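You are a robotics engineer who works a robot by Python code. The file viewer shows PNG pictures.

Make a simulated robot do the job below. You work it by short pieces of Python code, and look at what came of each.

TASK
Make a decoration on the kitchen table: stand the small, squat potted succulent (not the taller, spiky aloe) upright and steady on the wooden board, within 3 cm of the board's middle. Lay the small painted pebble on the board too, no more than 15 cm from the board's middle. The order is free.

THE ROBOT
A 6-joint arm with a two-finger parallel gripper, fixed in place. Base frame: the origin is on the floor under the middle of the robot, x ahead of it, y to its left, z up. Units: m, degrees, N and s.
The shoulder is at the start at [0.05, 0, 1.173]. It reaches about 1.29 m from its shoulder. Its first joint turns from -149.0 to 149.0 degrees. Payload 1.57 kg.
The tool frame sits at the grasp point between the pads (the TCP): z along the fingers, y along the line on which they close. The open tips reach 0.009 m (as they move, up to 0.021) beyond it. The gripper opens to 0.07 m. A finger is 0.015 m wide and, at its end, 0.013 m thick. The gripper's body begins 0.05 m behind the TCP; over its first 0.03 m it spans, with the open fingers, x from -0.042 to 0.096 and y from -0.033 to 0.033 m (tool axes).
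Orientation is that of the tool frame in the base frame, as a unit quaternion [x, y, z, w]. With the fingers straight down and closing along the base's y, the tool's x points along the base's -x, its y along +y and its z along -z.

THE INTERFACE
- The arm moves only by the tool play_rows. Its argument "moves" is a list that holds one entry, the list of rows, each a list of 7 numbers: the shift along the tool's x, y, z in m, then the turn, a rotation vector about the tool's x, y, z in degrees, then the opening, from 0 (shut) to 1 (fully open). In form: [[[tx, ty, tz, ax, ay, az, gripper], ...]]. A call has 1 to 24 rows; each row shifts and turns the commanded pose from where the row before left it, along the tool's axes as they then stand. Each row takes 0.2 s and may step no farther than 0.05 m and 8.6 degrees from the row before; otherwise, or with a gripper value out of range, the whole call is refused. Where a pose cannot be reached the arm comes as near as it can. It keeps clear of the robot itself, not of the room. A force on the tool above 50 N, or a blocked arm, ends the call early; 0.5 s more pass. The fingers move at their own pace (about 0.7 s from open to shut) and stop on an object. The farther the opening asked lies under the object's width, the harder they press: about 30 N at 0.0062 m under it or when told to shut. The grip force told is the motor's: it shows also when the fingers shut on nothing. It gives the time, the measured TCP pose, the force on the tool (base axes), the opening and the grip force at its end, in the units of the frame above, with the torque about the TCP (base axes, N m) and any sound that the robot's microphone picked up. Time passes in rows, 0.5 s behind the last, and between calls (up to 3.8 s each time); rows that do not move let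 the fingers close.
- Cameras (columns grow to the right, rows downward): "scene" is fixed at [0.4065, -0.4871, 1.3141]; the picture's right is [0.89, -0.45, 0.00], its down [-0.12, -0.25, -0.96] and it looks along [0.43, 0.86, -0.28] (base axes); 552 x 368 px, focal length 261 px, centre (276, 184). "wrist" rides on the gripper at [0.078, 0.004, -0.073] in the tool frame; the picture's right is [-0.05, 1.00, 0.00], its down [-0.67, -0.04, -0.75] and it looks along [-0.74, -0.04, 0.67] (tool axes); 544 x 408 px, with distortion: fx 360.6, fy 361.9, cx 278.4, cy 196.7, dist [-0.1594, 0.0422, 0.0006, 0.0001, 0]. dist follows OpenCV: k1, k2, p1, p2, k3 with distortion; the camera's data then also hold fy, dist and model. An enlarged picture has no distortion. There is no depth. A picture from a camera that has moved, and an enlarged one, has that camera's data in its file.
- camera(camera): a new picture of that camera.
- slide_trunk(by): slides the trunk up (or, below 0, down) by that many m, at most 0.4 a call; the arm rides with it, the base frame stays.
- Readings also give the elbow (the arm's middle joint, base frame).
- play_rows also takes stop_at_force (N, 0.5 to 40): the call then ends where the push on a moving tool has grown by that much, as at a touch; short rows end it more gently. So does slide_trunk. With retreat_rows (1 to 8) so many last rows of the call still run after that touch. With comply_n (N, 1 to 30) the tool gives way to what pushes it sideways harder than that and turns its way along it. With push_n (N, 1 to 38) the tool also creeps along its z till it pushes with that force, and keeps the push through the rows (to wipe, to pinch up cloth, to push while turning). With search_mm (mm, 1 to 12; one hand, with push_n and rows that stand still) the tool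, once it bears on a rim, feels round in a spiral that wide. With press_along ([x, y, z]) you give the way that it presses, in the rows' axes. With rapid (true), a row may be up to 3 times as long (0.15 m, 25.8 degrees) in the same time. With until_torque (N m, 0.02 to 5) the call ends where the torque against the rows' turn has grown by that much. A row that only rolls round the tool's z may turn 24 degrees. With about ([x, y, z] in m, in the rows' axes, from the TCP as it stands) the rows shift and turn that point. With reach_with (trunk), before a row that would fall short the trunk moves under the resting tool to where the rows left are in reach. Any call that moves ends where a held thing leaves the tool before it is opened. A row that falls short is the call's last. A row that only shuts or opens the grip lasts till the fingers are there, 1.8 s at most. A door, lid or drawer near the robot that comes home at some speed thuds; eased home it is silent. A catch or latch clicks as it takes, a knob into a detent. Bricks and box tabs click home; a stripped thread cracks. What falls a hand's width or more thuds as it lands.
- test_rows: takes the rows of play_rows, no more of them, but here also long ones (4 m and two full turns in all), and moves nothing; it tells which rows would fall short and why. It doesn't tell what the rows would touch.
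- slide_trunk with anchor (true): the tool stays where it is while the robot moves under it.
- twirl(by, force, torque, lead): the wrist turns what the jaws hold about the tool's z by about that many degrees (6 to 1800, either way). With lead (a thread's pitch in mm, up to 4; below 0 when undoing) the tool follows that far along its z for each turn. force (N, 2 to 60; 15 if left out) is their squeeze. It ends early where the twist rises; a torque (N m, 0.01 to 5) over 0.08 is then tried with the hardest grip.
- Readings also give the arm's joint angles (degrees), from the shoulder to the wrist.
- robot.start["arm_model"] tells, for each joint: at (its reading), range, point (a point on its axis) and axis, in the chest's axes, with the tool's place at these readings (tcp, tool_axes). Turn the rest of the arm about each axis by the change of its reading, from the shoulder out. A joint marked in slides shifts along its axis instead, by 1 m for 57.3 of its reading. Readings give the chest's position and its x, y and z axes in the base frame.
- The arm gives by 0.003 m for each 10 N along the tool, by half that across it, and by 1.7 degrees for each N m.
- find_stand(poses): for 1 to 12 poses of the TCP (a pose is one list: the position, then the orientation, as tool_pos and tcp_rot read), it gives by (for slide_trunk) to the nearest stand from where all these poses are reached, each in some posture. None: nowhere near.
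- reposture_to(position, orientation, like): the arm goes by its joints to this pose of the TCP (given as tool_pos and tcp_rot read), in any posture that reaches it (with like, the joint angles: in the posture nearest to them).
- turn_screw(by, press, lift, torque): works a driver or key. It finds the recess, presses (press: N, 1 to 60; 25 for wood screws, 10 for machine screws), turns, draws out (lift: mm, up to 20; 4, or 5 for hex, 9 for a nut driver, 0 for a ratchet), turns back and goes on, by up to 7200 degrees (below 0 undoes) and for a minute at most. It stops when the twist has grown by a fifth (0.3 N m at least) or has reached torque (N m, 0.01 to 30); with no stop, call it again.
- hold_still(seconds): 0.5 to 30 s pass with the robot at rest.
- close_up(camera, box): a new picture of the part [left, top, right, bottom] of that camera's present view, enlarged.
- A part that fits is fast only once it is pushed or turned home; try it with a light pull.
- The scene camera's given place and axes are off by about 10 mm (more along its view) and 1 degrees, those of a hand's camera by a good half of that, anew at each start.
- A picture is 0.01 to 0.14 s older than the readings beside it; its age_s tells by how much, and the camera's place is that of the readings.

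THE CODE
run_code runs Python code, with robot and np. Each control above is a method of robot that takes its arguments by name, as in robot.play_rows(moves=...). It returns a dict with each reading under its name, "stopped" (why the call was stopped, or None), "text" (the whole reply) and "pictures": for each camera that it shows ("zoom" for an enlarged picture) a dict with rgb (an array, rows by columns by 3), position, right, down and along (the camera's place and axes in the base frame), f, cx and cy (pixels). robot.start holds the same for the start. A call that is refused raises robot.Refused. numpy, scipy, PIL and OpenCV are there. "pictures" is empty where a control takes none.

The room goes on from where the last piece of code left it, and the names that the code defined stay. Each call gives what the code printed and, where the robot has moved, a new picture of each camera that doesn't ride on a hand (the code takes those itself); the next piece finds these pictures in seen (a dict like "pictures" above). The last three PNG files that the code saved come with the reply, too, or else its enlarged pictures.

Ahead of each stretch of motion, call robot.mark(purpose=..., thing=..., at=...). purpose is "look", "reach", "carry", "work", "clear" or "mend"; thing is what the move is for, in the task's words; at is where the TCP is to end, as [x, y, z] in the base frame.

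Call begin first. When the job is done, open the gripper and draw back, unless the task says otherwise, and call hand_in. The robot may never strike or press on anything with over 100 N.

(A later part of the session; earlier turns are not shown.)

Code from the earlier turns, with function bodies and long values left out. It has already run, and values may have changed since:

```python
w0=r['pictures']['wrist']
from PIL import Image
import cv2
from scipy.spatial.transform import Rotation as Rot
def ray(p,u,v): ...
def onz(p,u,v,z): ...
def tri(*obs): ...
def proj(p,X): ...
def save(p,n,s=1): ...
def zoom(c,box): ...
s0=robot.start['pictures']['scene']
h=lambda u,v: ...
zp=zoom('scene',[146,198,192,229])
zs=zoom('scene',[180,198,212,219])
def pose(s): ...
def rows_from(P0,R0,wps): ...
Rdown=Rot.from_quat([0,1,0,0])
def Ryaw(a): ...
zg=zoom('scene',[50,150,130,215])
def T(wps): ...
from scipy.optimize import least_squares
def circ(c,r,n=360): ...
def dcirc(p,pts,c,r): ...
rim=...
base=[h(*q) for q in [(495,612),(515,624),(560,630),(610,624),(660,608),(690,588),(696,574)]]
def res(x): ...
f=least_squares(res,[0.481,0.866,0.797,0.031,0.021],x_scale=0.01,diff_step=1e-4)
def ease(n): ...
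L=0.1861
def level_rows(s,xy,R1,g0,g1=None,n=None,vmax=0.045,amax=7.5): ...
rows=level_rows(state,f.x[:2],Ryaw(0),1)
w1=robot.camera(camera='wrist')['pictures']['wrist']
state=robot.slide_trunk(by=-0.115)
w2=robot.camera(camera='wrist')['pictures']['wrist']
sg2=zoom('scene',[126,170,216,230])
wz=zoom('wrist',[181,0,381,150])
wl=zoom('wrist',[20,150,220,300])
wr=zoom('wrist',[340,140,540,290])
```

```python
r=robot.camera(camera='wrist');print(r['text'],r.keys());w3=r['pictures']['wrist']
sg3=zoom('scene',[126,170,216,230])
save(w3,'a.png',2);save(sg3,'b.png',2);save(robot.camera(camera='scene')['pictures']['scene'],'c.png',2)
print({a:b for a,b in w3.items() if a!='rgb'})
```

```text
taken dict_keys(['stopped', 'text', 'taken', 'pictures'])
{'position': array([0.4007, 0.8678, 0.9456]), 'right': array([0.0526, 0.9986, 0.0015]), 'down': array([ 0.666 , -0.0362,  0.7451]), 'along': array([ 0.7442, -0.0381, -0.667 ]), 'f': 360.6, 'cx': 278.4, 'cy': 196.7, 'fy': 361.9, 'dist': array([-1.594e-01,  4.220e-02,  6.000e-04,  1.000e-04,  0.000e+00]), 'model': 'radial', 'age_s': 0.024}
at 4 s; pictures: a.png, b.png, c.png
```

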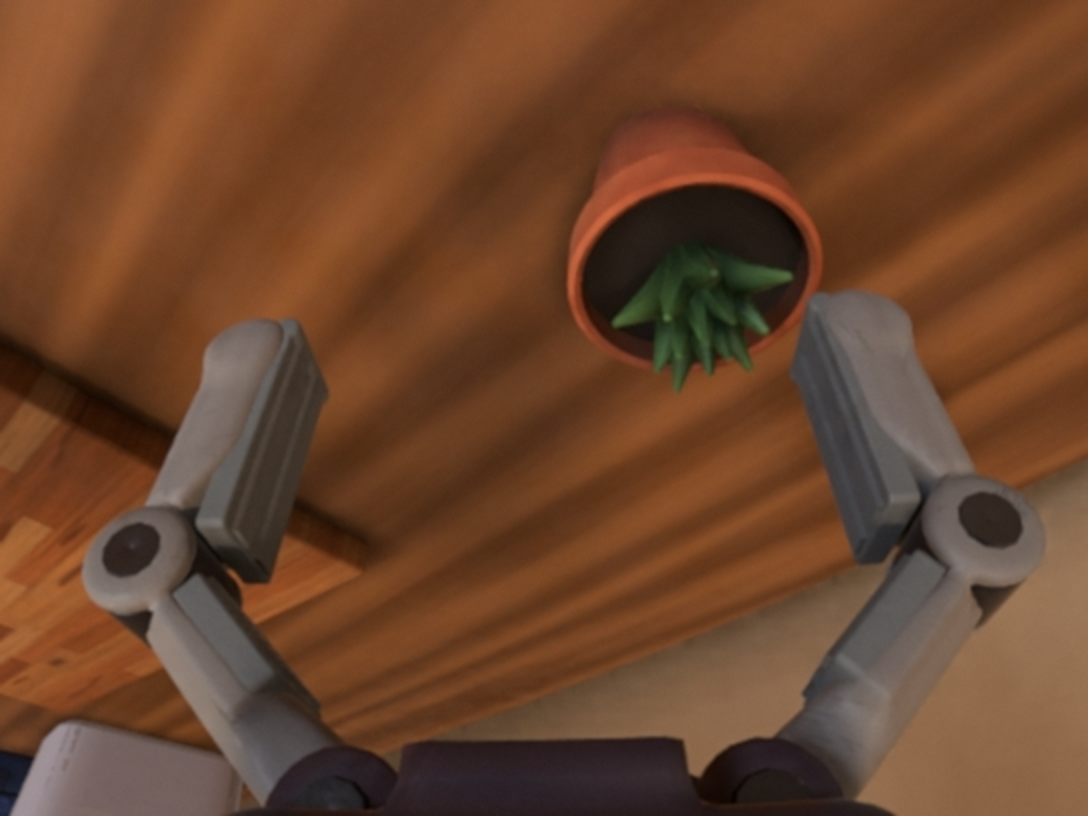

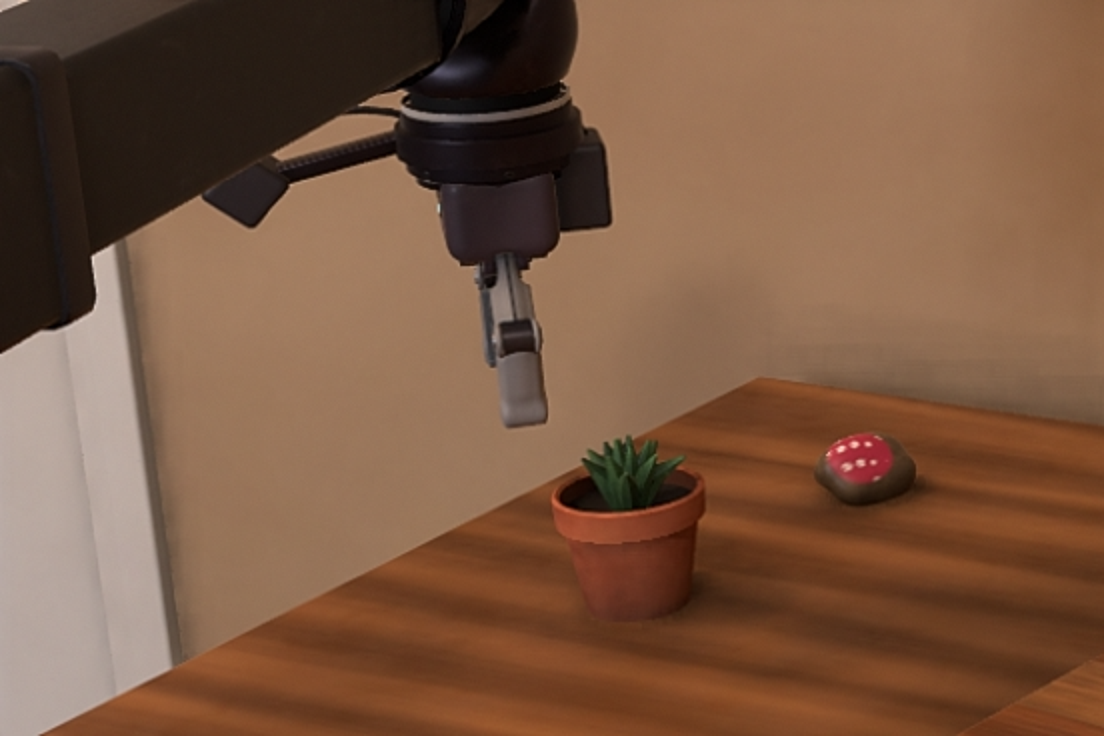

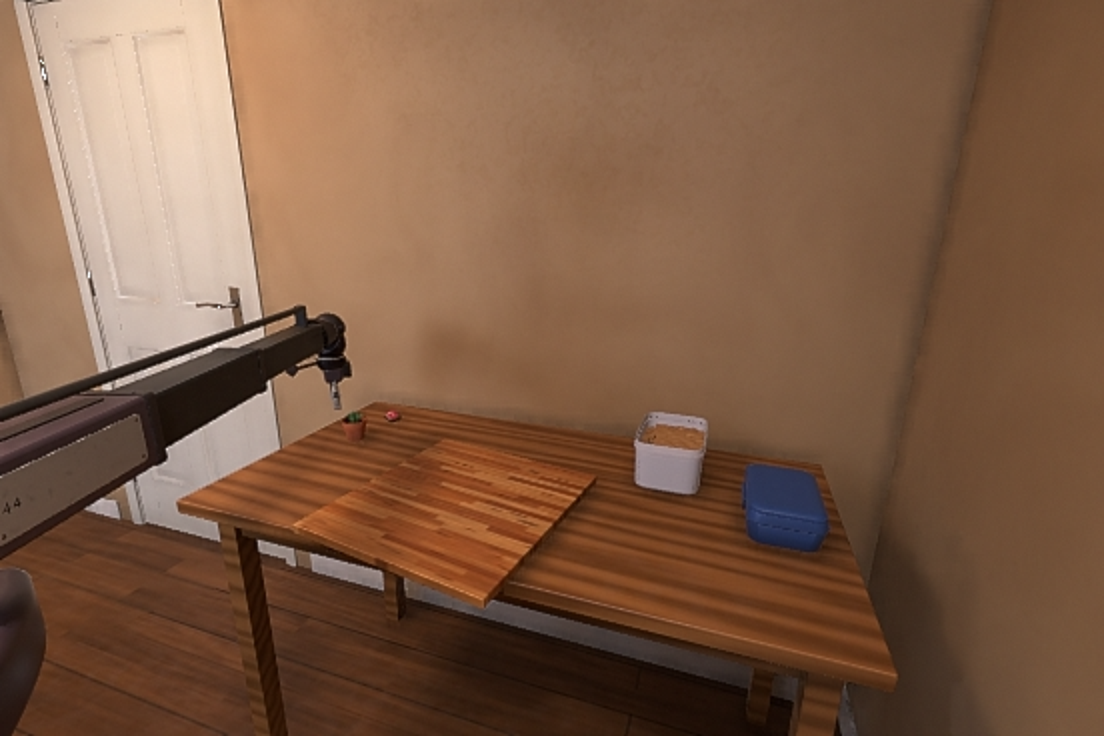

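```python
wz2=zoom('wrist',[240,45,450,203]); zp2=zoom('scene',[154,198,200,229])
save(wz2,'a.png',2);save(zp2,'b.png',2)
im=Image.fromarray(w1['rgb']).crop((370,90,440,160)).resize((840,840),Image.BICUBIC);im.save('c.png')
```

```text
at 4 s; pictures: a.png, b.png, c.png
```

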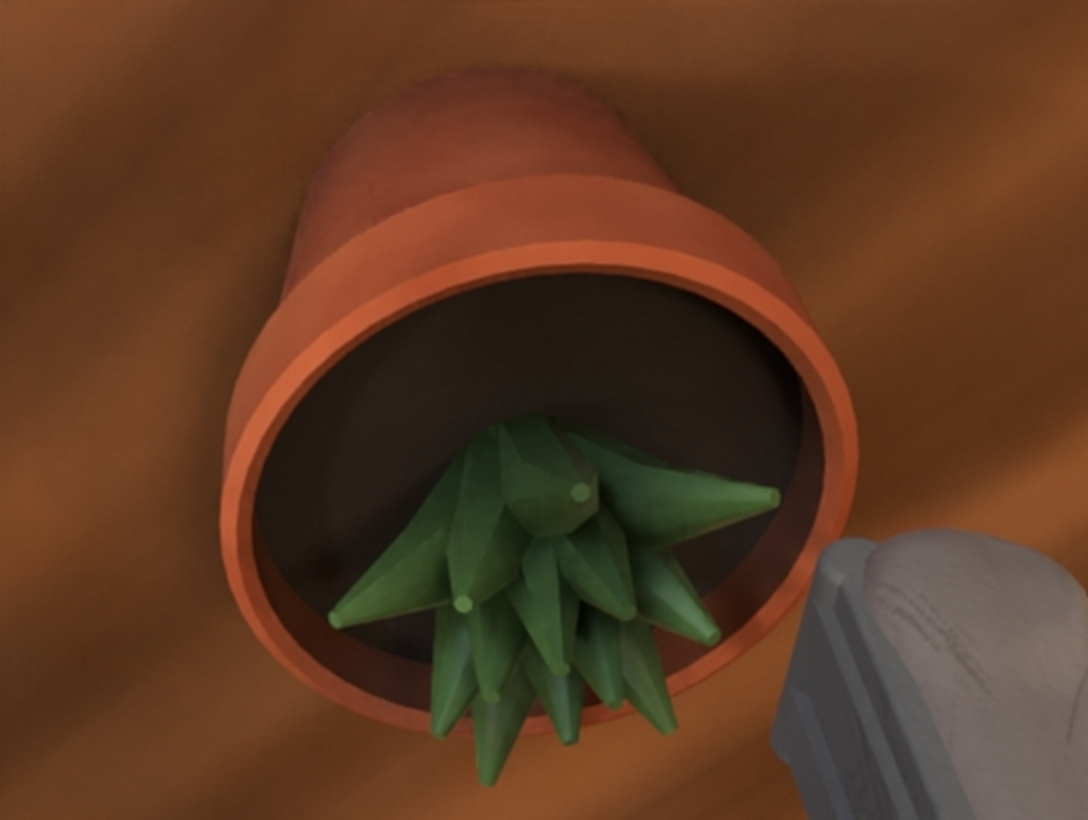

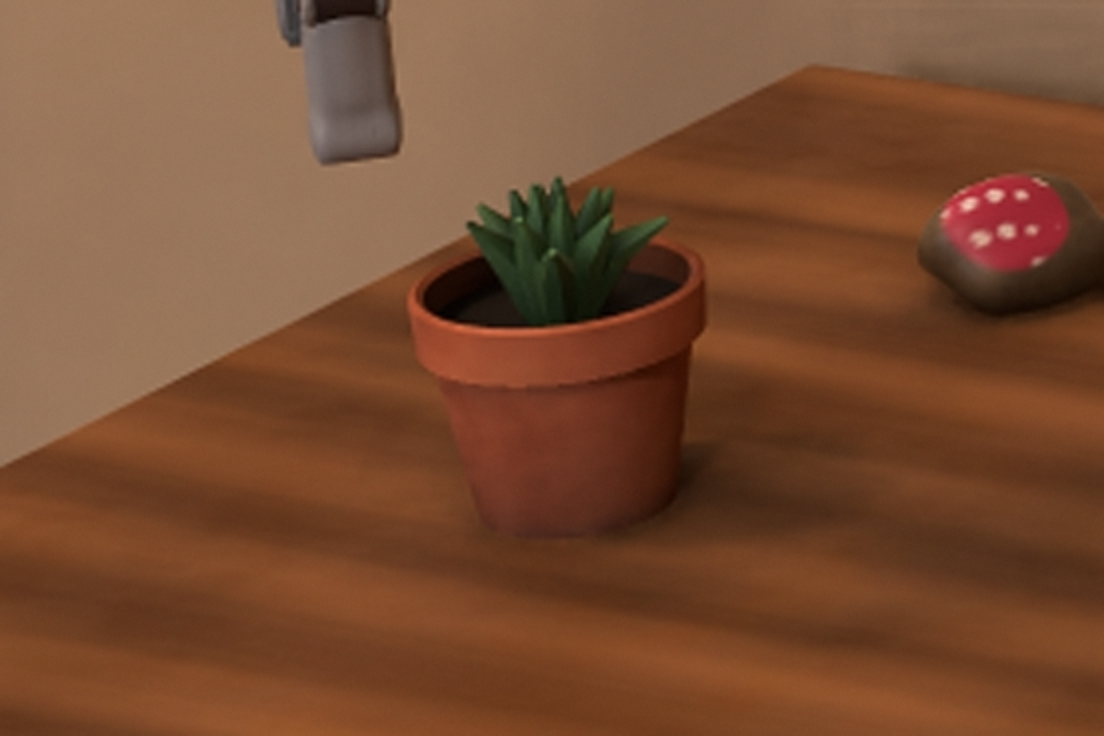

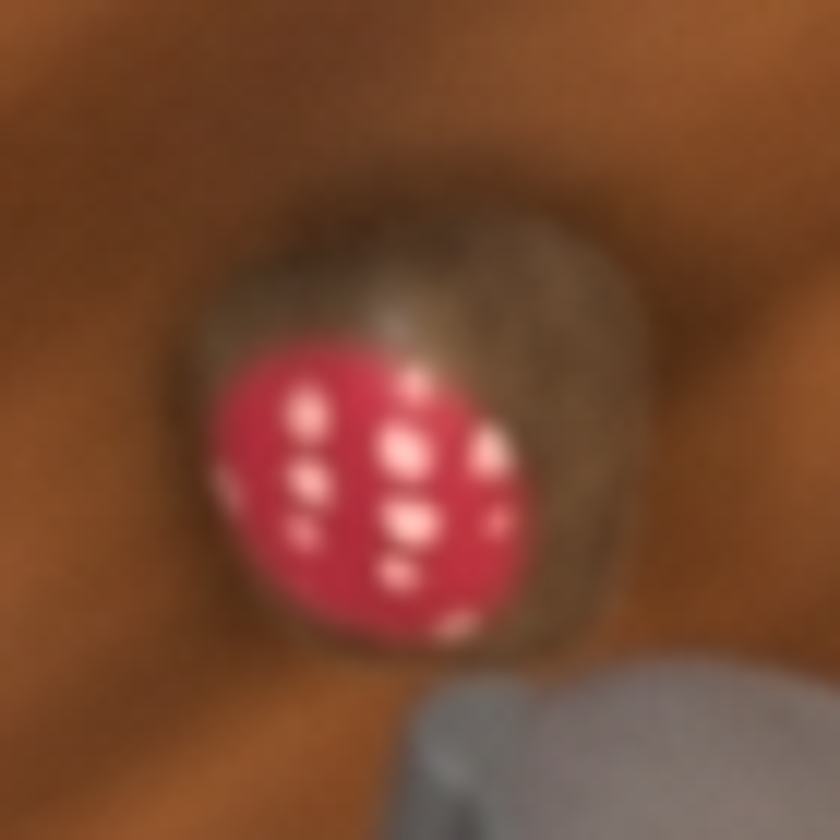

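```python
Tn=np.array([0.4803,0.8637,0.872])
T0=Tn-np.array([0.4815-0.1908,0.8623-0.6471,-0.115]); T1=Tn+[0,0,0.115]
def axes(p): return np.c_[p['right'],p['down'],p['along']]
Rw_nom=Rot.from_matrix([Rdown.inv().as_matrix()@axes(p) for p in (w0,w1,w2,w3)]).mean()
pw_nom=np.array([0.078,0.004,-0.073])
Rs_nom=Rot.from_matrix(axes(s0)); ps_nom=s0['position']
def setcam(p,pos,R):
    q=dict(p);M=R.as_matrix();q.update(position=pos,right=M[:,0],down=M[:,1],along=M[:,2]);return q
def WC(p,T,R=Rdown,c=None):
    c=cal if c is None else c
    return setcam(p,np.array(T)+R.apply(pw_nom+c['wp']),R*Rot.from_rotvec(c['wr'])*Rw_nom)
def SC(p,c=None):
    c=cal if c is None else c
    return setcam(p,ps_nom+c['sp'],Rot.from_rotvec(c['sr'])*Rs_nom)
H=lambda L:np.array([[(u+.5)/2,(v+.5)/2] for u,v in L])
sym=[((279,657),(817,635)),((537,582),(537,572)),((560,601),(517,594)),((593,645),(491,641)),((619,675),(475,674)),((716,116),(341,110)),((812,266),(273,265)),((391,768),(695,762))]
ridge=[((577,602),(499,597)),((606,641),(480,638)),((633,675),(459,676)),((655,707),(443,711))]
rimW2=H([(220,530),(232,470),(275,385),(350,315),(450,263),(580,240),(700,260),(790,308),(845,385),(858,460),(845,525),(780,622),(700,682),(545,733),(400,728),(320,694),(255,635),(228,580)])
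lowW2=H([(320,262),(400,213),(480,184),(560,174),(640,181),(720,212)])
baseW2=H([(360,120),(420,82),(500,67),(560,76),(600,100)])
rimS2=H([(407,303),(417,281),(445,261),(475,250),(668,239),(692,248),(705,268),(695,290),(645,315),(590,329),(520,335),(460,333),(422,320)])
baseS2=H([(487,522),(505,533),(550,538),(600,533),(645,518),(672,499)])
rimW1=H([(413,145),(424,95),(470,42),(560,10),(650,33),(700,88),(713,140),(700,195),(660,245),(590,275),(520,271),(460,242),(425,195)])
rimW1a=H([(461,3),(475,30),(505,53),(555,64),(595,54),(625,28),(638,3)])
dotsS=H([(522,353),(557,343),(591,341),(506,307),(541,295),(577,295)])
dotsW=np.array([(308,415),(310,482),(303,532),(404,453),(411,522),(398,572)])/12+[370,90]
I=Rot.identity(); c0=dict(wp=np.zeros(3),wr=np.zeros(3),sp=np.zeros(3),sr=np.zeros(3))
def symtri(a,b,c):
    o1,d1=ray(WC(wl,[0,0,0],I,c),*H([a])[0]);o2,d2=ray(WC(wr,[0,0,0],I,c),*H([b])[0])
    t=np.linalg.lstsq(np.c_[d1,-d2],o2-o1-[0,0.0696,0],rcond=None)[0]
    return o1+t[0]*d1,o2+t[1]*d2
for a,b in ridge+sym[5:7]: print(np.round(symtri(a,b,c0),4).tolist())
```

```text
[[0.0123, -0.0347, -0.0329], [0.0126, 0.0349, -0.0325]]
[[0.0091, -0.0347, -0.033], [0.0094, 0.0349, -0.0326]]
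[[0.0057, -0.0347, -0.033], [0.006, 0.0349, -0.0325]]
[[0.0028, -0.0347, -0.0331], [0.003, 0.0349, -0.0327]]
[[0.0147, -0.035, -0.0041], [0.015, 0.0346, -0.0039]]
[[-0.0009, -0.0349, -0.0013], [-0.0004, 0.0347, -0.0007]]
at 4 s; pictures: none, as the robot has not moved
```

```python
zf=zoom('scene',[152,186,185,208]); save(zf,'a.png',2)
Image.fromarray(zg['rgb']).crop((190,190,310,330)).resize((840,980),Image.BICUBIC).save('b.png')
zc=[zoom('scene',[u-18,v-12,u+18,v+12]) for u,v in [(222,219),(147,262),(243,300),(298,238)]]
Image.fromarray(np.vstack([np.hstack([zc[0]['rgb'],zc[1]['rgb']]),np.hstack([zc[2]['rgb'],zc[3]['rgb']])])).save('c.png')
```

```text
at 4 s; pictures: a.png, b.png, c.png
```

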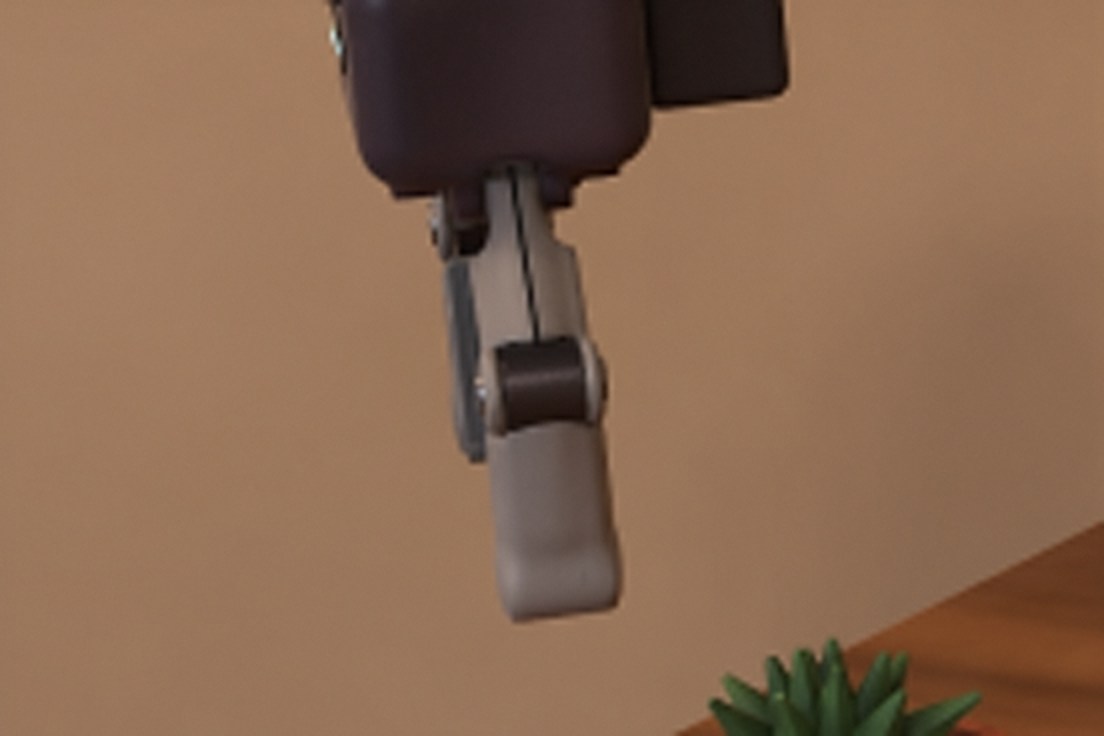

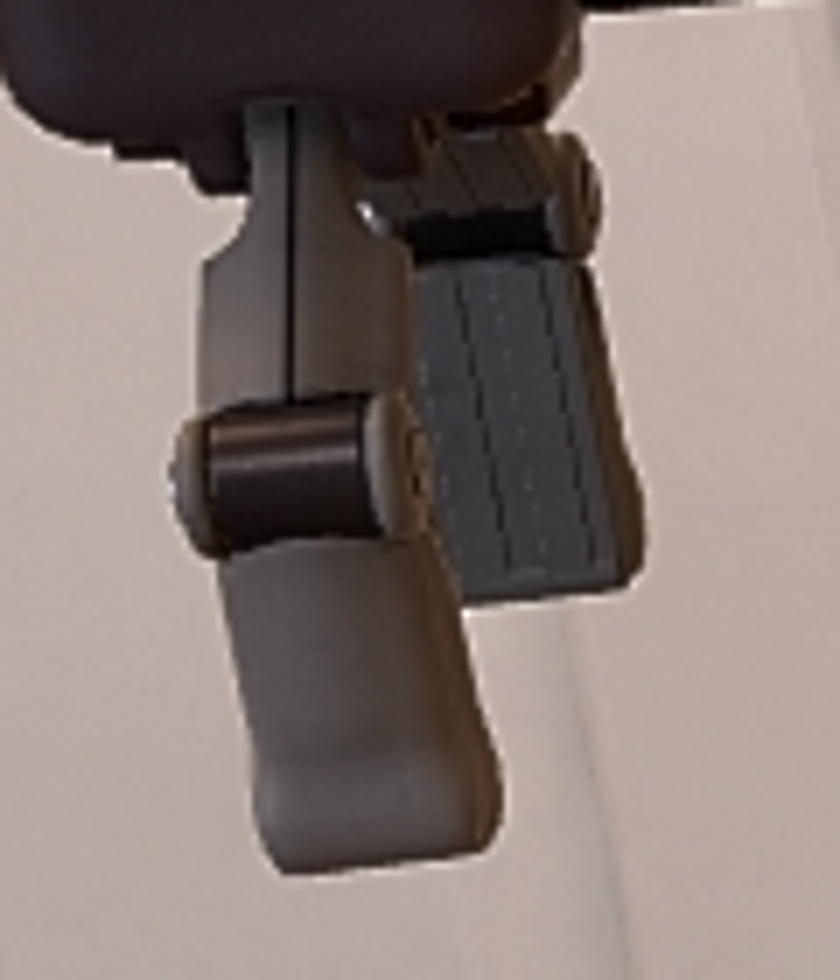

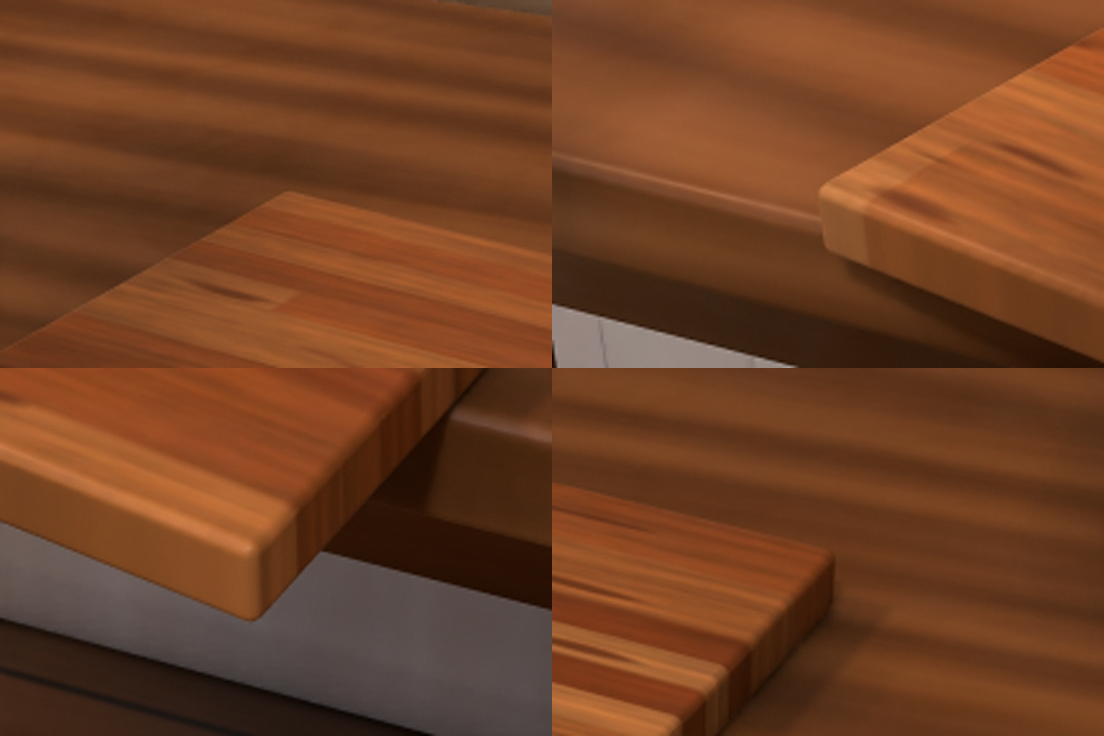

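```python
def dplane(p,pts,c,r):
    # pixel distance to projected circle (signed, approx)
    out=[]
    for u,v in pts:
        g=lambda u,v:np.linalg.norm(onz(p,u,v,c[2])[:2]-np.array(c[:2]))-r
        a=g(u,v);out.append(a/np.hypot(g(u+1,v)-a,g(u,v+1)-a))
    return np.array(out)
init=dict(wp=np.zeros(3),wr=np.zeros(3),sp=np.zeros(3),sr=np.zeros(3),p1=[0.4815,0.862],p2=[0.515,0.893],zr=[0.803],rr=[0.0315],rb=[0.0205],zt=[0.75],zl=[0.791],
  sym=np.array([symtri(a,b,c0)[1] for a,b in sym]).ravel(),rg=[0.0048,0.0017,0.0348,-0.026],board=[0.665,0.445,0.63,0.44,0.44,0.768],dots=np.tile([0.634,0.978,0.77],6),dT=np.zeros(9))
keys=list(init);sz=[len(init[k]) for k in keys]
def unpack(x): return dict(zip(keys,np.split(x,np.cumsum(sz)[:-1])))
def bcorners(b):
    a=np.array([np.cos(b[2]),np.sin(b[2]),0]);c=np.array([-a[1],a[0],0]);m=np.array([b[0],b[1],b[5]])
    return [m+a*b[3]/2*i+c*b[4]/2*j for i,j in [(1,1),(-1,1),(-1,-1),(1,-1)]]
cS=[(288,189),(819-552,188),(252,547-368),(836-552,552-368)]
def resid(x,wsig=0.001,show=False):
    c=unpack(x);R={}
    Ta,Tb,Tc=T0+c['dT'][:3],T1+c['dT'][3:6],Tn+c['dT'][6:]+[0,0,-0.0015]
    al=Rw_nom.inv().apply(c['wp']);als=Rs_nom.inv().apply(c['sp'])
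    R['prior']=np.r_[al/[.004,.004,.009],c['wr']/0.009,als/[.008,.008,.016],c['sr']/0.016,c['dT']/0.0008]
    Wl,Wr=WC(wl,[0,0,0],I,c),WC(wr,[0,0,0],I,c);S=c['sym'].reshape(-1,3);m=np.array([1,-1,1])
    R['sym']=np.concatenate([np.r_[proj(Wl,X*m)-H([a])[0],proj(Wr,X)-H([b])[0]] for X,(a,b) in zip(S,sym)])/1.0
    a_,b_,w_,z_=c['rg']
    R['ridge']=np.concatenate([np.r_[proj(Wl,[xx,-w_,z_])-H([a])[0],proj(Wr,[xx,w_,z_])-H([b])[0]] for xx,(a,b) in zip([a_,b_,-b_,-a_],ridge)])
    R['w']=np.array([(w_-0.0348)/wsig,(S[6][2]-0.008)/0.002])
    pv=S[0];tp=lambda T,X:T+Rdown.apply(X)
    R['fs']=np.r_[proj(SC(zf,c),tp(Tn,pv*[1,-1,1]))-H([(478,393)])[0],proj(SC(zf,c),tp(Tn,pv*[-1,-1,1]))-H([(606,379)])[0],proj(SC(zf,c),tp(Tn,pv))-H([(432,228)])[0]]/1.5
    G=lambda u,v:np.array([u,v])/7+190
    R['fs0']=np.r_[proj(SC(zg,c),tp(Ta,pv*[1,-1,1]))-G(172,490),proj(SC(zg,c),tp(Ta,pv*[-1,-1,1]))-G(428,460),proj(SC(zg,c),tp(Ta,pv*[-1,1,1]))-G(595,190)]/1.0
    p1=[*c['p1'],c['zr'][0]];p2=[*c['p2'],c['zr'][0]];rr=c['rr'][0];rb=c['rb'][0];zt=c['zt'][0]
    R['rimW2']=dplane(WC(wz2,Tn,Rdown,c),rimW2,p2,rr)/1.5
    R['lowW2']=dplane(WC(wz2,Tn,Rdown,c),lowW2,[*c['p2'],c['zl'][0]],rr)/1.5
    R['baseW2']=dplane(WC(wz2,Tn,Rdown,c),baseW2,[*c['p2'],zt],rb)/2
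    R['rimW1']=dplane(WC(w2,Tc,Rdown,c),rimW1,p1,rr)/1.
    R['rimW1a']=dplane(WC(w1,Tb,Rdown,c),rimW1a,p1,rr)/1.
    R['rimS2']=dplane(SC(zp2,c),rimS2,p2,rr)/2
    R['baseS2']=dplane(SC(zp2,c),baseS2,[*c['p2'],zt],rb)/2
    R['rimS1']=dplane(SC(zp,c),np.array(rim)+.5,p1,rr)/2
    R['baseS1']=dplane(SC(zp,c),np.array(base)+.5,[*c['p1'],zt],rb)/2
    D=c['dots'].reshape(-1,3)
    R['dots']=np.r_[(proj(SC(zs,c),D)-dotsS).ravel()/3,(proj(WC(w1,Tb,Rdown,c),D)-dotsW).ravel()/1.]
    B=bcorners(c['board'])
    R['bS']=np.concatenate([proj(SC(z,c),X)-q for z,X,q in zip(zc,B,cS)])/3
    W0=WC(w0,Ta,Rdown,c)
    R['bW']=np.r_[proj(W0,B[0])-H([(705,601)])[0],proj(W0,B[1])-H([(279,301)])[0],proj(W0,B[2])-H([(18,553)])[0],proj(WC(w1,Tb,Rdown,c),B[0])-H([(397,401)])[0],(proj(WC(wl,Tn,Rdown,c),B[0])-H([(897,697)])[0])/2]/1.
    if show:
        for k,v in R.items(): print(k,np.round(v,1))
    return np.concatenate(list(R.values()))
x0=np.concatenate([np.array(init[k],float) for k in keys])
for ws in (0.01,0.0007):
    F=least_squares(resid,x0,x_scale=0.01,kwargs=dict(wsig=ws),max_nfev=15);cal=unpack(F.x);x0=F.x
    print(ws,F.cost,{k:np.round(v,4).tolist() for k,v in cal.items()})
resid(F.x,show=True);
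```

```text
0.01 49.51937008783369 {'wp': [-0.0056, -0.0001, 0.0073], 'wr': [-0.0064, 0.0017, 0.0032], 'sp': [-0.0035, 0.0036, 0.0014], 'sr': [-0.0026, -0.0119, 0.0016], 'p1': [0.4826, 0.8639], 'p2': [0.522, 0.8961], 'zr': [0.8018], 'rr': [0.031], 'rb': [0.0212], 'zt': [0.7496], 'zl': [0.7905], 'sym': [0.009, 0.0458, -0.0288, 0.0076, 0.0365, -0.0246, 0.006, 0.0361, -0.0247, 0.0027, 0.0358, -0.025, -0.002, 0.0367, -0.024, 0.009, 0.035, 0.0037, -0.0072, 0.0353, 0.0075, 0.0079, 0.0396, -0.0336], 'rg': [0.005, 0.0017, 0.0358, -0.0242], 'board': [0.6688, 0.4512, 0.6295, 0.4492, 0.4244, 0.7661], 'dots': [0.6253, 0.9741, 0.7683, 0.6317, 0.9752, 0.7688, 0.6377, 0.9759, 0.768, 0.6241, 0.9802, 0.7752, 0.6306, 0.9818, 0.7759, 0.6368, 0.9822, 0.7747], 'dT': [0.0005, -0.0003, 0.0011, -0.0003, 0.0007, -0.0003, -0.0026, -0.0018, -0.0004]}
0.0007 50.38589039324649 {'wp': [-0.006, -0.0001, 0.0075], 'wr': [-0.0064, 0.0018, 0.0031], 'sp': [-0.0039, 0.0044, 0.0013], 'sr': [-0.0028, -0.0121, 0.0013], 'p1': [0.4827, 0.8639], 'p2': [0.5221, 0.896], 'zr': [0.8018], 'rr': [0.031], 'rb': [0.0211], 'zt': [0.7496], 'zl': [0.7905], 'sym': [0.009, 0.0456, -0.0287, 0.0076, 0.0363, -0.0245, 0.006, 0.0359, -0.0246, 0.0027, 0.0356, -0.0249, -0.002, 0.0365, -0.0239, 0.009, 0.0348, 0.0037, -0.0072, 0.0351, 0.0075, 0.0078, 0.0394, -0.0334], 'rg': [0.005, 0.0017, 0.0356, -0.0241], 'board': [0.6687, 0.4515, 0.6294, 0.449, 0.4241, 0.766], 'dots': [0.6253, 0.974, 0.7682, 0.6317, 0.9751, 0.7688, 0.6377, 0.9758, 0.7679, 0.6241, 0.9801, 0.7751, 0.6306, 0.9817, 0.7759, 0.6368, 0.9821, 0.7747], 'dT': [0.0006, -0.0003, 0.0011, -0.0004, 0.0007, -0.0003, -0.0026, -0.0018, -0.0004]}
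prior [ 0.1 -0.4  1.1 -0.7  0.2  0.3 -0.7 -0.2  0.1 -0.2 -0.8  0.1  0.8 -0.4
  1.4 -0.5  0.9 -0.3 -3.3 -2.2 -0.5]
sym [-0.9  0.7 -0.8 -0.7 -0.  -0.4  0.   0.4 -0.  -0.3  0.   0.2 -0.  -0.4
  0.   0.4 -0.  -0.3  0.   0.3  0.   0.3 -0.  -0.3  0.1 -1.3  0.2  1.2
  0.   1.4 -0.  -1.4]
ridge [ 0.4  0.5  0.9  0.6 -0.1 -0.7 -0.  -0.  -0.3 -0.2  0.5 -0.1  1.   0.1
 -0.7 -0.1]
w [ 0.8 -0.3]
fs [ 0.4  0.5  0.1 -0.2 -1.3 -0.4]
fs0 [ 1.4 -0.4 -0.2  0.  -0.5  0.2]
rimW2 [ 0.4 -0.8 -0.2 -0.1  0.5  0.5 -0.4  0.2 -0.1  0.   0.2 -0.1 -0.3 -0.5
  0.4  0.2  0.4  0.3]
lowW2 [ 0.2 -0.3  0.1  0.   0.2 -0.3]
baseW2 [-0.2  0.2  0.2  0.6  0.1]
rimW1 [-0.1 -0.3 -1.3 -0.4  0.1 -0.1 -0.1 -0.4  0.2  0.2 -0.4  0.2 -0.5]
rimW1a [ 0.3  0.8 -0.1 -0.4  0.2  0.  -0.4]
rimS2 [-0.1  0.   0.5  0.4  0.3  0.5  0.3  0.7  0.3  0.2 -0.2  0.2 -0.1]
baseS2 [-1.2 -0.5 -0.3 -0.2 -0.4 -0.4]
rimS1 [ 0.2  0.7  1.4  1.3 -0.4 -0.7 -0.4  0.9  0.8  0.4  0.5  0.8  0.3]
baseS1 [ 0.2  0.6  0.7  0.4  0.1 -0.3 -0.7]
dots [-0.1  0.1 -0.   0.  -0.   0.  -0.1  0.1 -0.   0.  -0.1  0.1  0.   0.1
  0.   0.   0.   0.1  0.   0.1  0.   0.   0.   0.1]
bS [-0.3  0.2 -0.7 -0.  -0.2  0.9  0.3 -1.2]
bW [ 0.2 -0.5  0.4  5.  -0.7 -2.2 -1.  -1.   1.  -0.9]
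at 4 s; pictures: none, as the robot has not moved
```

```python
cur=dict(tool_pos=Tn.copy(),tcp_rot=[0,1,0,0])
def go(xy,R,g0,g1=None,**kw):
    global state,cur
    rows=level_rows(cur,xy,R,g0,g1,**kw)
    state=robot.play_rows(moves=[rows])
    P,Q=pose(cur)
    for r in rows:
        P=P+Q.apply(r[:3]);Q=Q*Rot.from_rotvec(r[3:6],degrees=True)
    cur=dict(tool_pos=P,tcp_rot=Q.as_quat());rep()
def rep():
    print('cmd',np.round(cur['tool_pos'],4),{k:state[k] for k in state if k in('time_s','stopped','tool_pos','tcp_rot','contact_force','moment','grip_width','gripper_force') or 'sound' in k or 'mean' in k})
def lift(dz,**kw):
    global state,cur
    state=robot.slide_trunk(by=float(dz),**kw);cur['tool_pos']=cur['tool_pos']+[0,0,dz];rep()
robot.mark(purpose='reach',thing='small potted succulent',at=[0.522,0.896,0.791])
go([0.522,0.896],Rdown,1,n=4)
w4=robot.camera(camera='wrist')['pictures']['wrist']; sg4=zoom('scene',[140,185,209,231])
def overlay(p,curves,name,s=2):
    im=cv2.resize(p['rgb'],None,fx=s,fy=s,interpolation=cv2.INTER_CUBIC)
    for C in curves:
        for q in np.atleast_2d(proj(p,C)): cv2.circle(im,(int(round(q[0]*s-.5)),int(round(q[1]*s-.5))),1,(0,255,255),-1)
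    Image.fromarray(im).save(name)
cs=[circ([0.522,0.896,0.8018],0.031,40)]
overlay(WC(w4,*pose(cur)),cs,'a.png');overlay(SC(sg4),cs+[cur['tool_pos']+Rdown.apply([[.009,-.0456,-.0287],[-.009,-.0456,-.0287]])],'b.png')
```

```text
cmd [0.522 0.896 0.872] {'stopped': None, 'time_s': 5.6, 'tool_pos': [0.5235, 0.8964, 0.8719], 'tcp_rot': [0.0, 1.0, 0.0, 0.0], 'contact_force': [0.3, 0.0, 0.3], 'moment': [0.0, 0.0, 0.02], 'grip_width': 0.0696, 'gripper_force': 0.0}
at 6 s; pictures: scene, a.png, b.png
```

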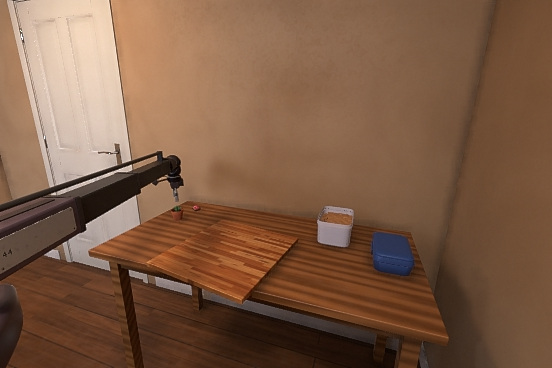

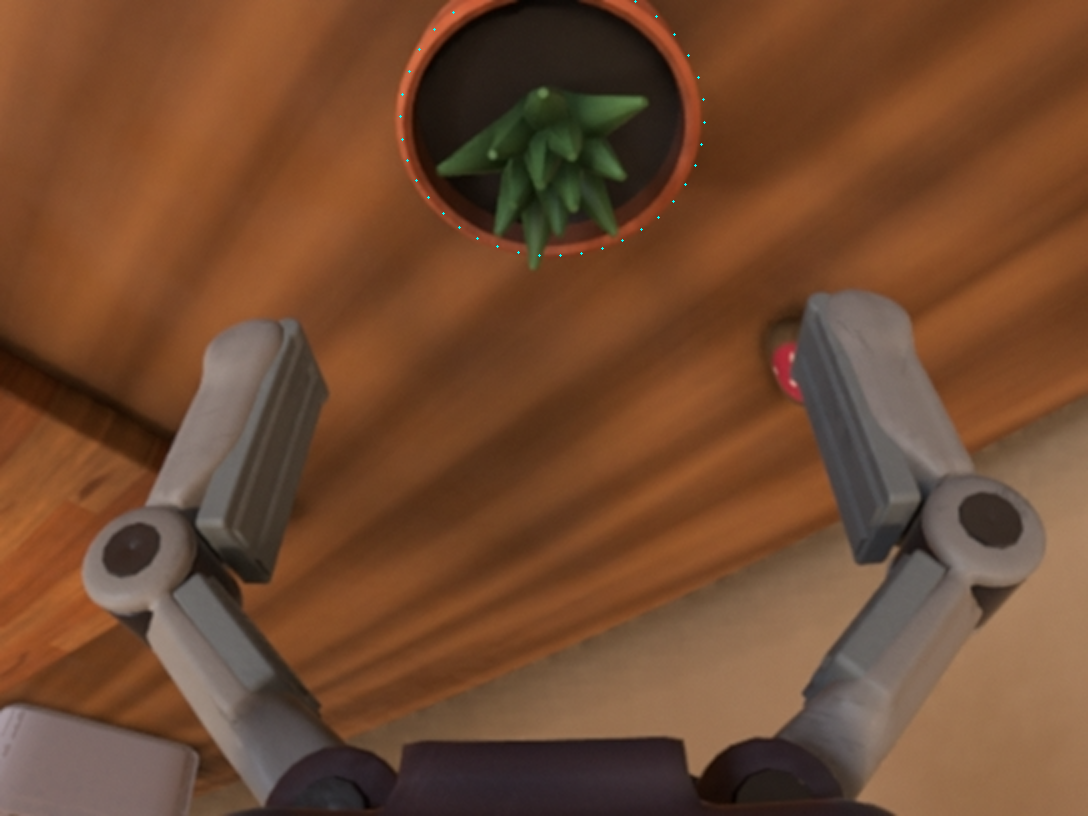

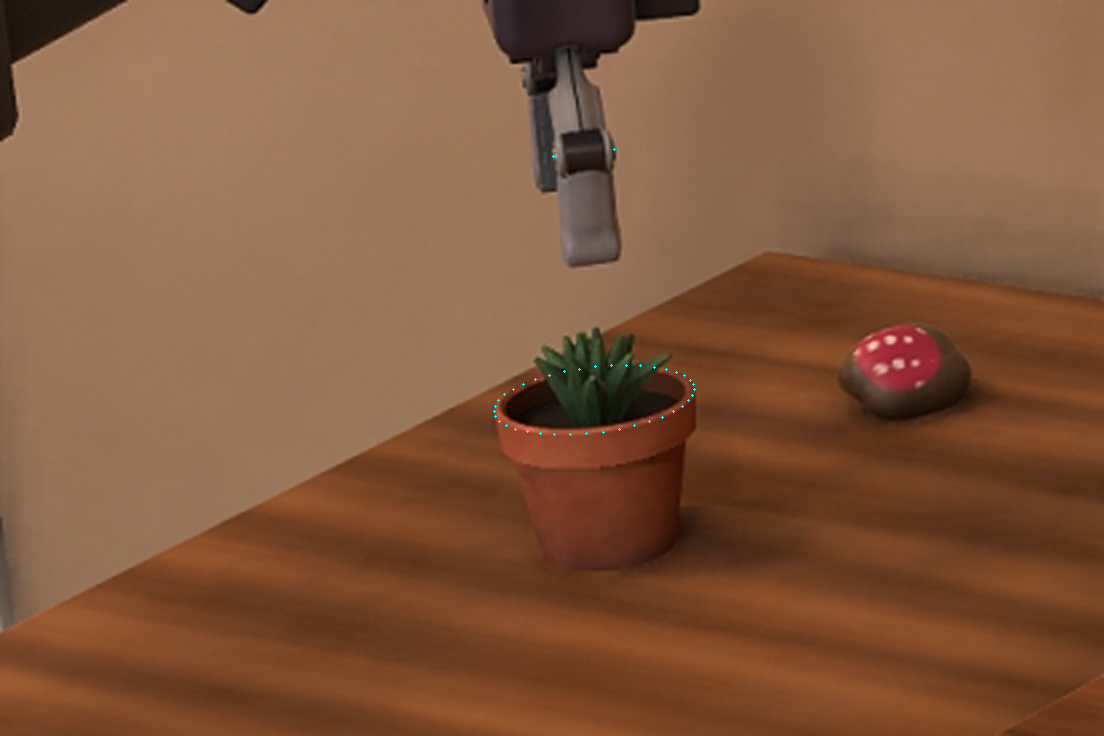

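```python
def greenc(p):
    a=p['rgb'].astype(int);m=(a[...,1]>a[...,0]+8)&(a[...,1]>a[...,2]+8);v,u=np.nonzero(m);return np.array([u.mean(),v.mean()])
w5=robot.camera(camera='wrist')['pictures']['wrist'];d=greenc(w5)-greenc(w4);print(d)
if np.linalg.norm(d)<4:
    lift(-0.081,stop_at_force=8)
w6=robot.camera(camera='wrist')['pictures']['wrist']; sg6=zoom('scene',[140,185,209,231])
overlay(WC(w6,*pose(cur)),cs,'a.png');overlay(SC(sg6),cs+[cur['tool_pos']+Rdown.apply([[.009,-.0456,-.0287],[-.009,-.0456,-.0287]])],'b.png')
```

```text
[-0.0540329  -0.05764085]
cmd [0.522 0.896 0.791] {'stopped': None, 'time_s': 11.1, 'tool_pos': [0.5225, 0.8971, 0.7896], 'tcp_rot': [0.0, 1.0, 0.001, 0.0], 'contact_force': [0.8, 0.8, -0.3], 'moment': [0.0, -0.02, 0.0], 'grip_width': 0.0696, 'gripper_force': 0.1}
at 11 s; pictures: scene, a.png, b.png
```

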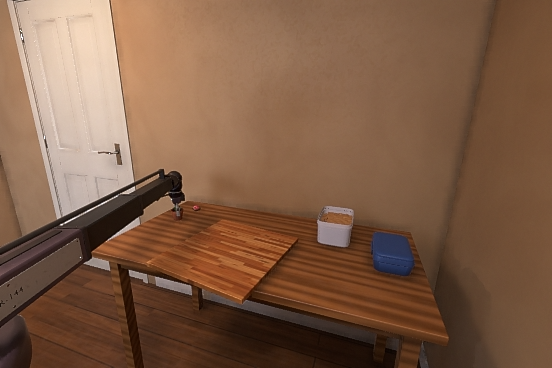

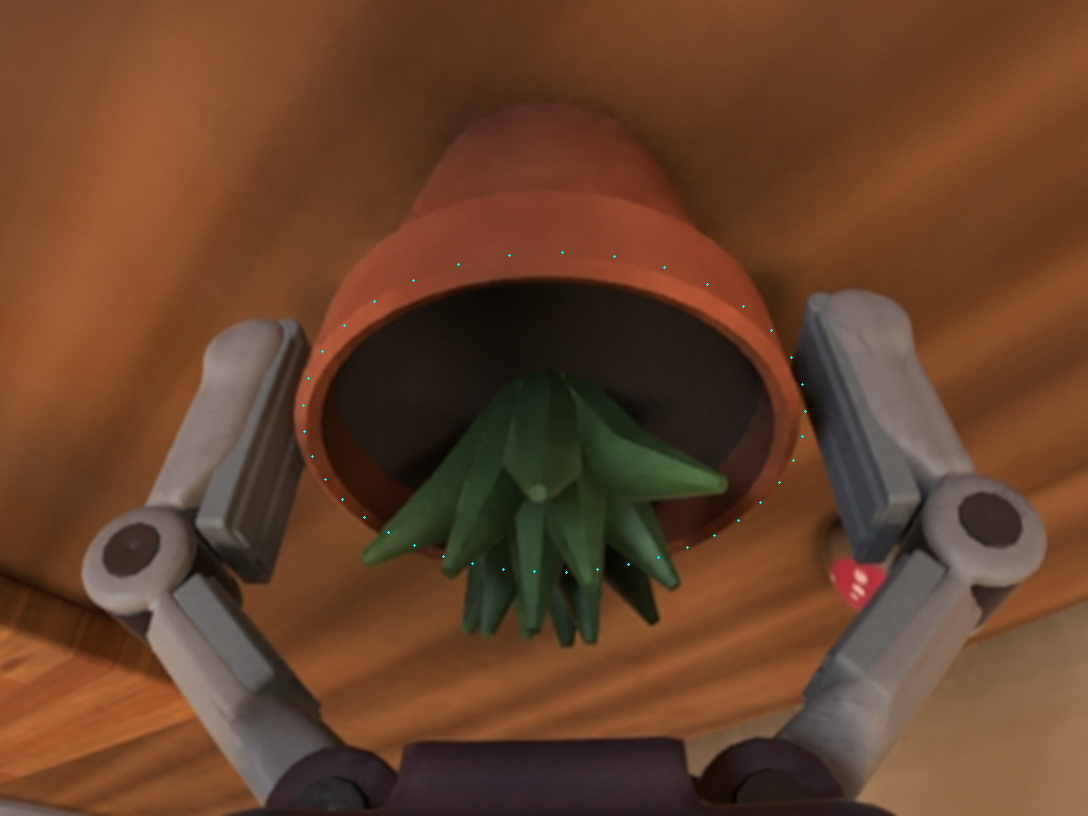

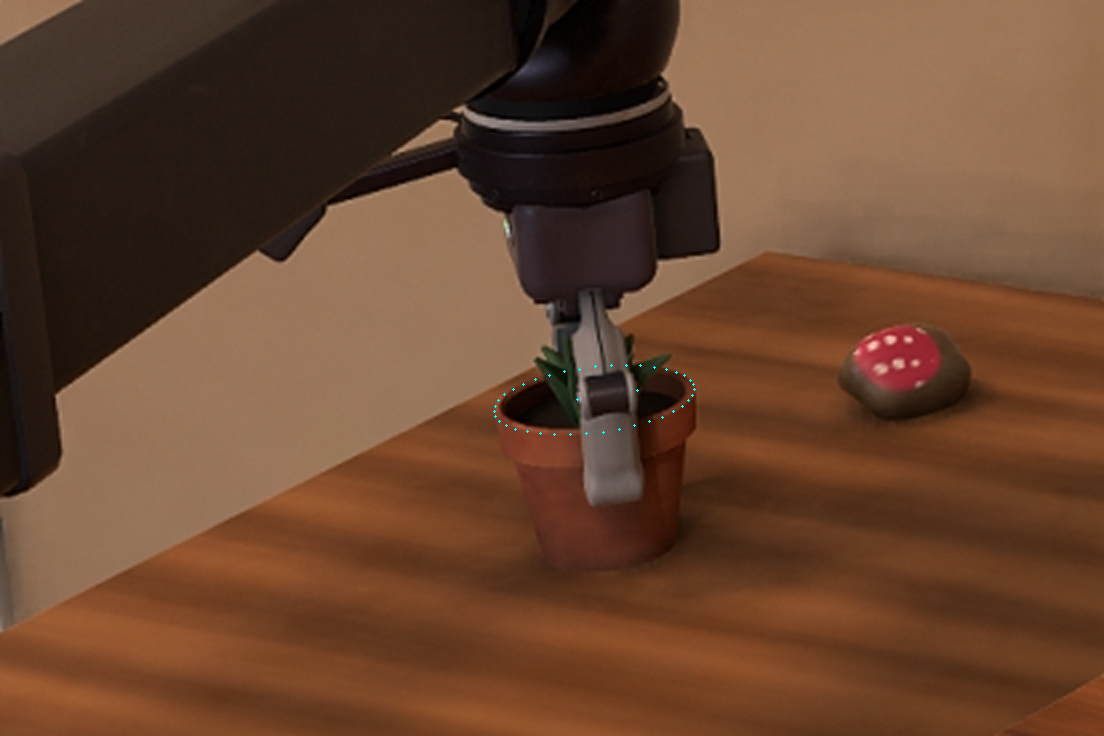

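```python
gp=0.81
state=robot.play_rows(moves=[[[0,0,0,0,0,0,gp]]]);rep()
if state['gripper_force']>8 and state['grip_width']>0.0575:
    robot.mark(purpose='carry',thing='small potted succulent',at=[0.669,0.451,0.807])
    lift(0.06)
w7=robot.camera(camera='wrist')['pictures']['wrist']; sg7=zoom('scene',[140,185,209,231]); cur7=dict(cur)
save(w7,'a.png',2);save(sg7,'b.png',2)
```

```text
cmd [0.522 0.896 0.791] {'stopped': None, 'time_s': 11.9, 'tool_pos': [0.5224, 0.8969, 0.7901], 'tcp_rot': [0.0, 1.0, 0.0, 0.001], 'contact_force': [0.9, 0.1, 2.2], 'mean force': [0.22, -0.22, 0.88], 'moment': [-0.03, 0.03, 0.0], 'grip_width': 0.0603, 'gripper_force': 14.0}
cmd [0.522 0.896 0.851] {'stopped': None, 'time_s': 13.2, 'tool_pos': [0.5222, 0.8947, 0.8516], 'tcp_rot': [0.0, 1.0, 0.0, 0.001], 'contact_force': [-0.8, -0.7, -1.1], 'moment': [-0.03, 0.0, 0.03], 'grip_width': 0.0603, 'gripper_force': 13.4}
at 13 s; pictures: scene, a.png, b.png
```

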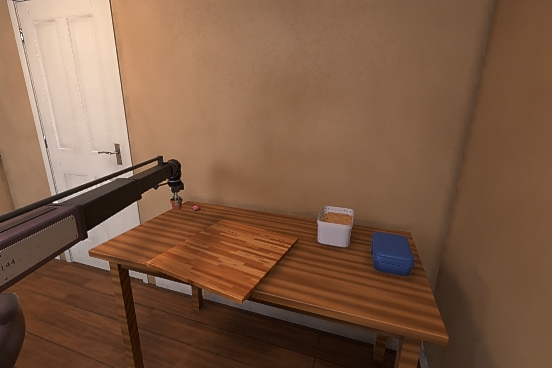

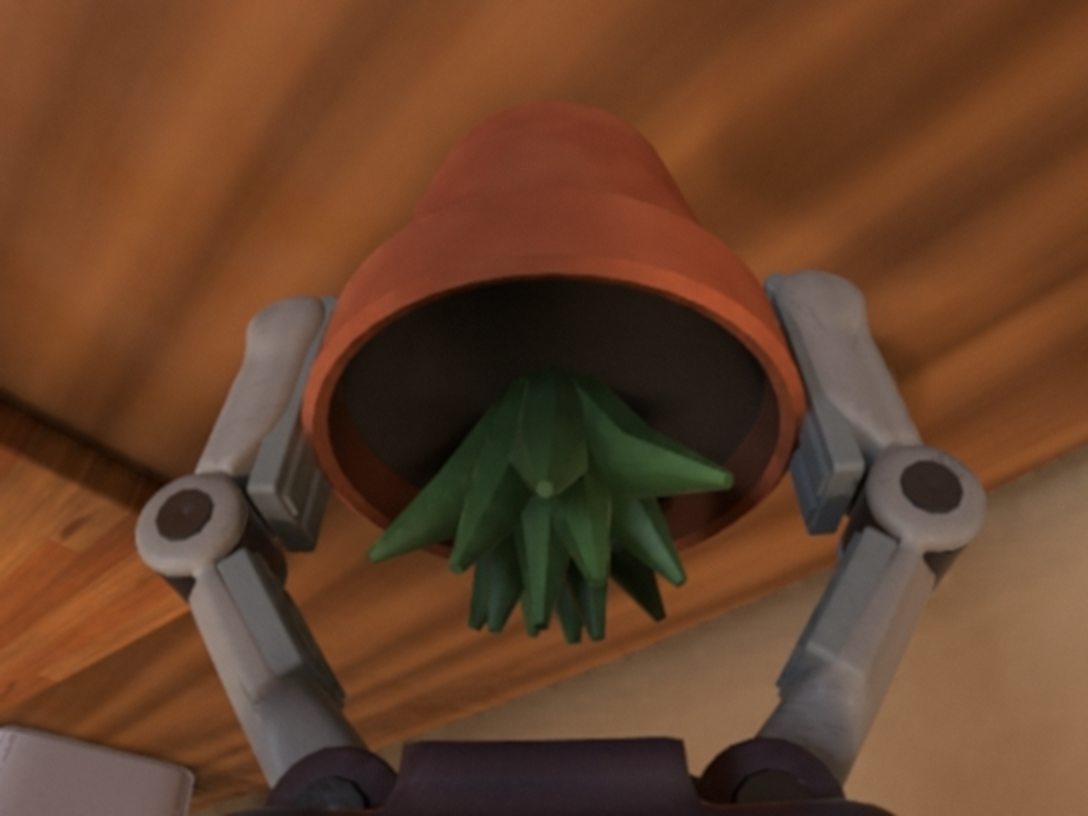

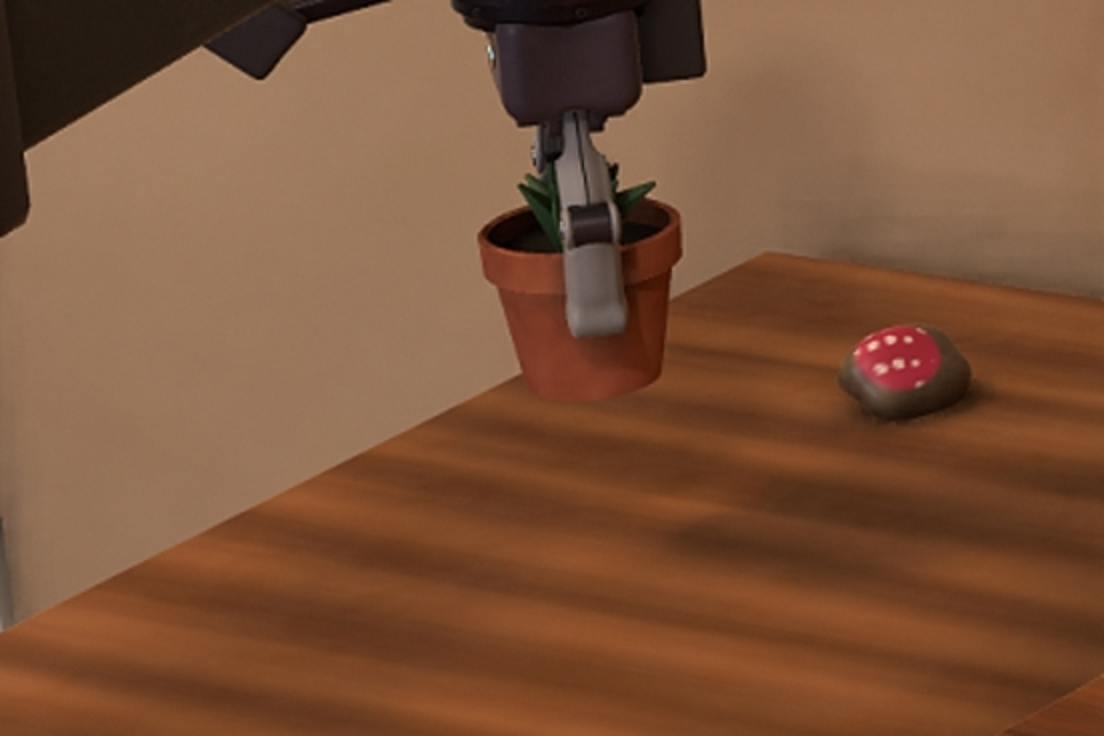

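```python
go([0.6687,0.4512],Rdown,gp,vmax=0.04)
w8=robot.camera(camera='wrist')['pictures']['wrist']; sg8=zoom('scene',[130,190,310,310]); cur8=dict(cur)
B=np.array(bcorners(cal['board']))
edges=[np.linspace(B[i],B[i-1],25) for i in range(4)]+[np.linspace(B[0],B[2],41),np.linspace(B[1],B[3],41)]
overlay(WC(w8,*pose(cur)),[e[e[:,0]>0.62] for e in edges[:4] if (e[:,0]>0.62).any()],'a.png')
overlay(SC(sg8),edges+[circ([0.6687,0.4512,0.8618],0.031,30)],'b.png')
```

```text
cmd [0.6687 0.4512 0.851 ] {'stopped': None, 'time_s': 16.7, 'tool_pos': [0.6695, 0.451, 0.8504], 'tcp_rot': [0.0, 1.0, 0.0, 0.0], 'contact_force': [0.7, -0.1, -1.0], 'moment': [0.01, 0.0, 0.0], 'grip_width': 0.0603, 'gripper_force': 13.9}
at 17 s; pictures: scene, a.png, b.png
```

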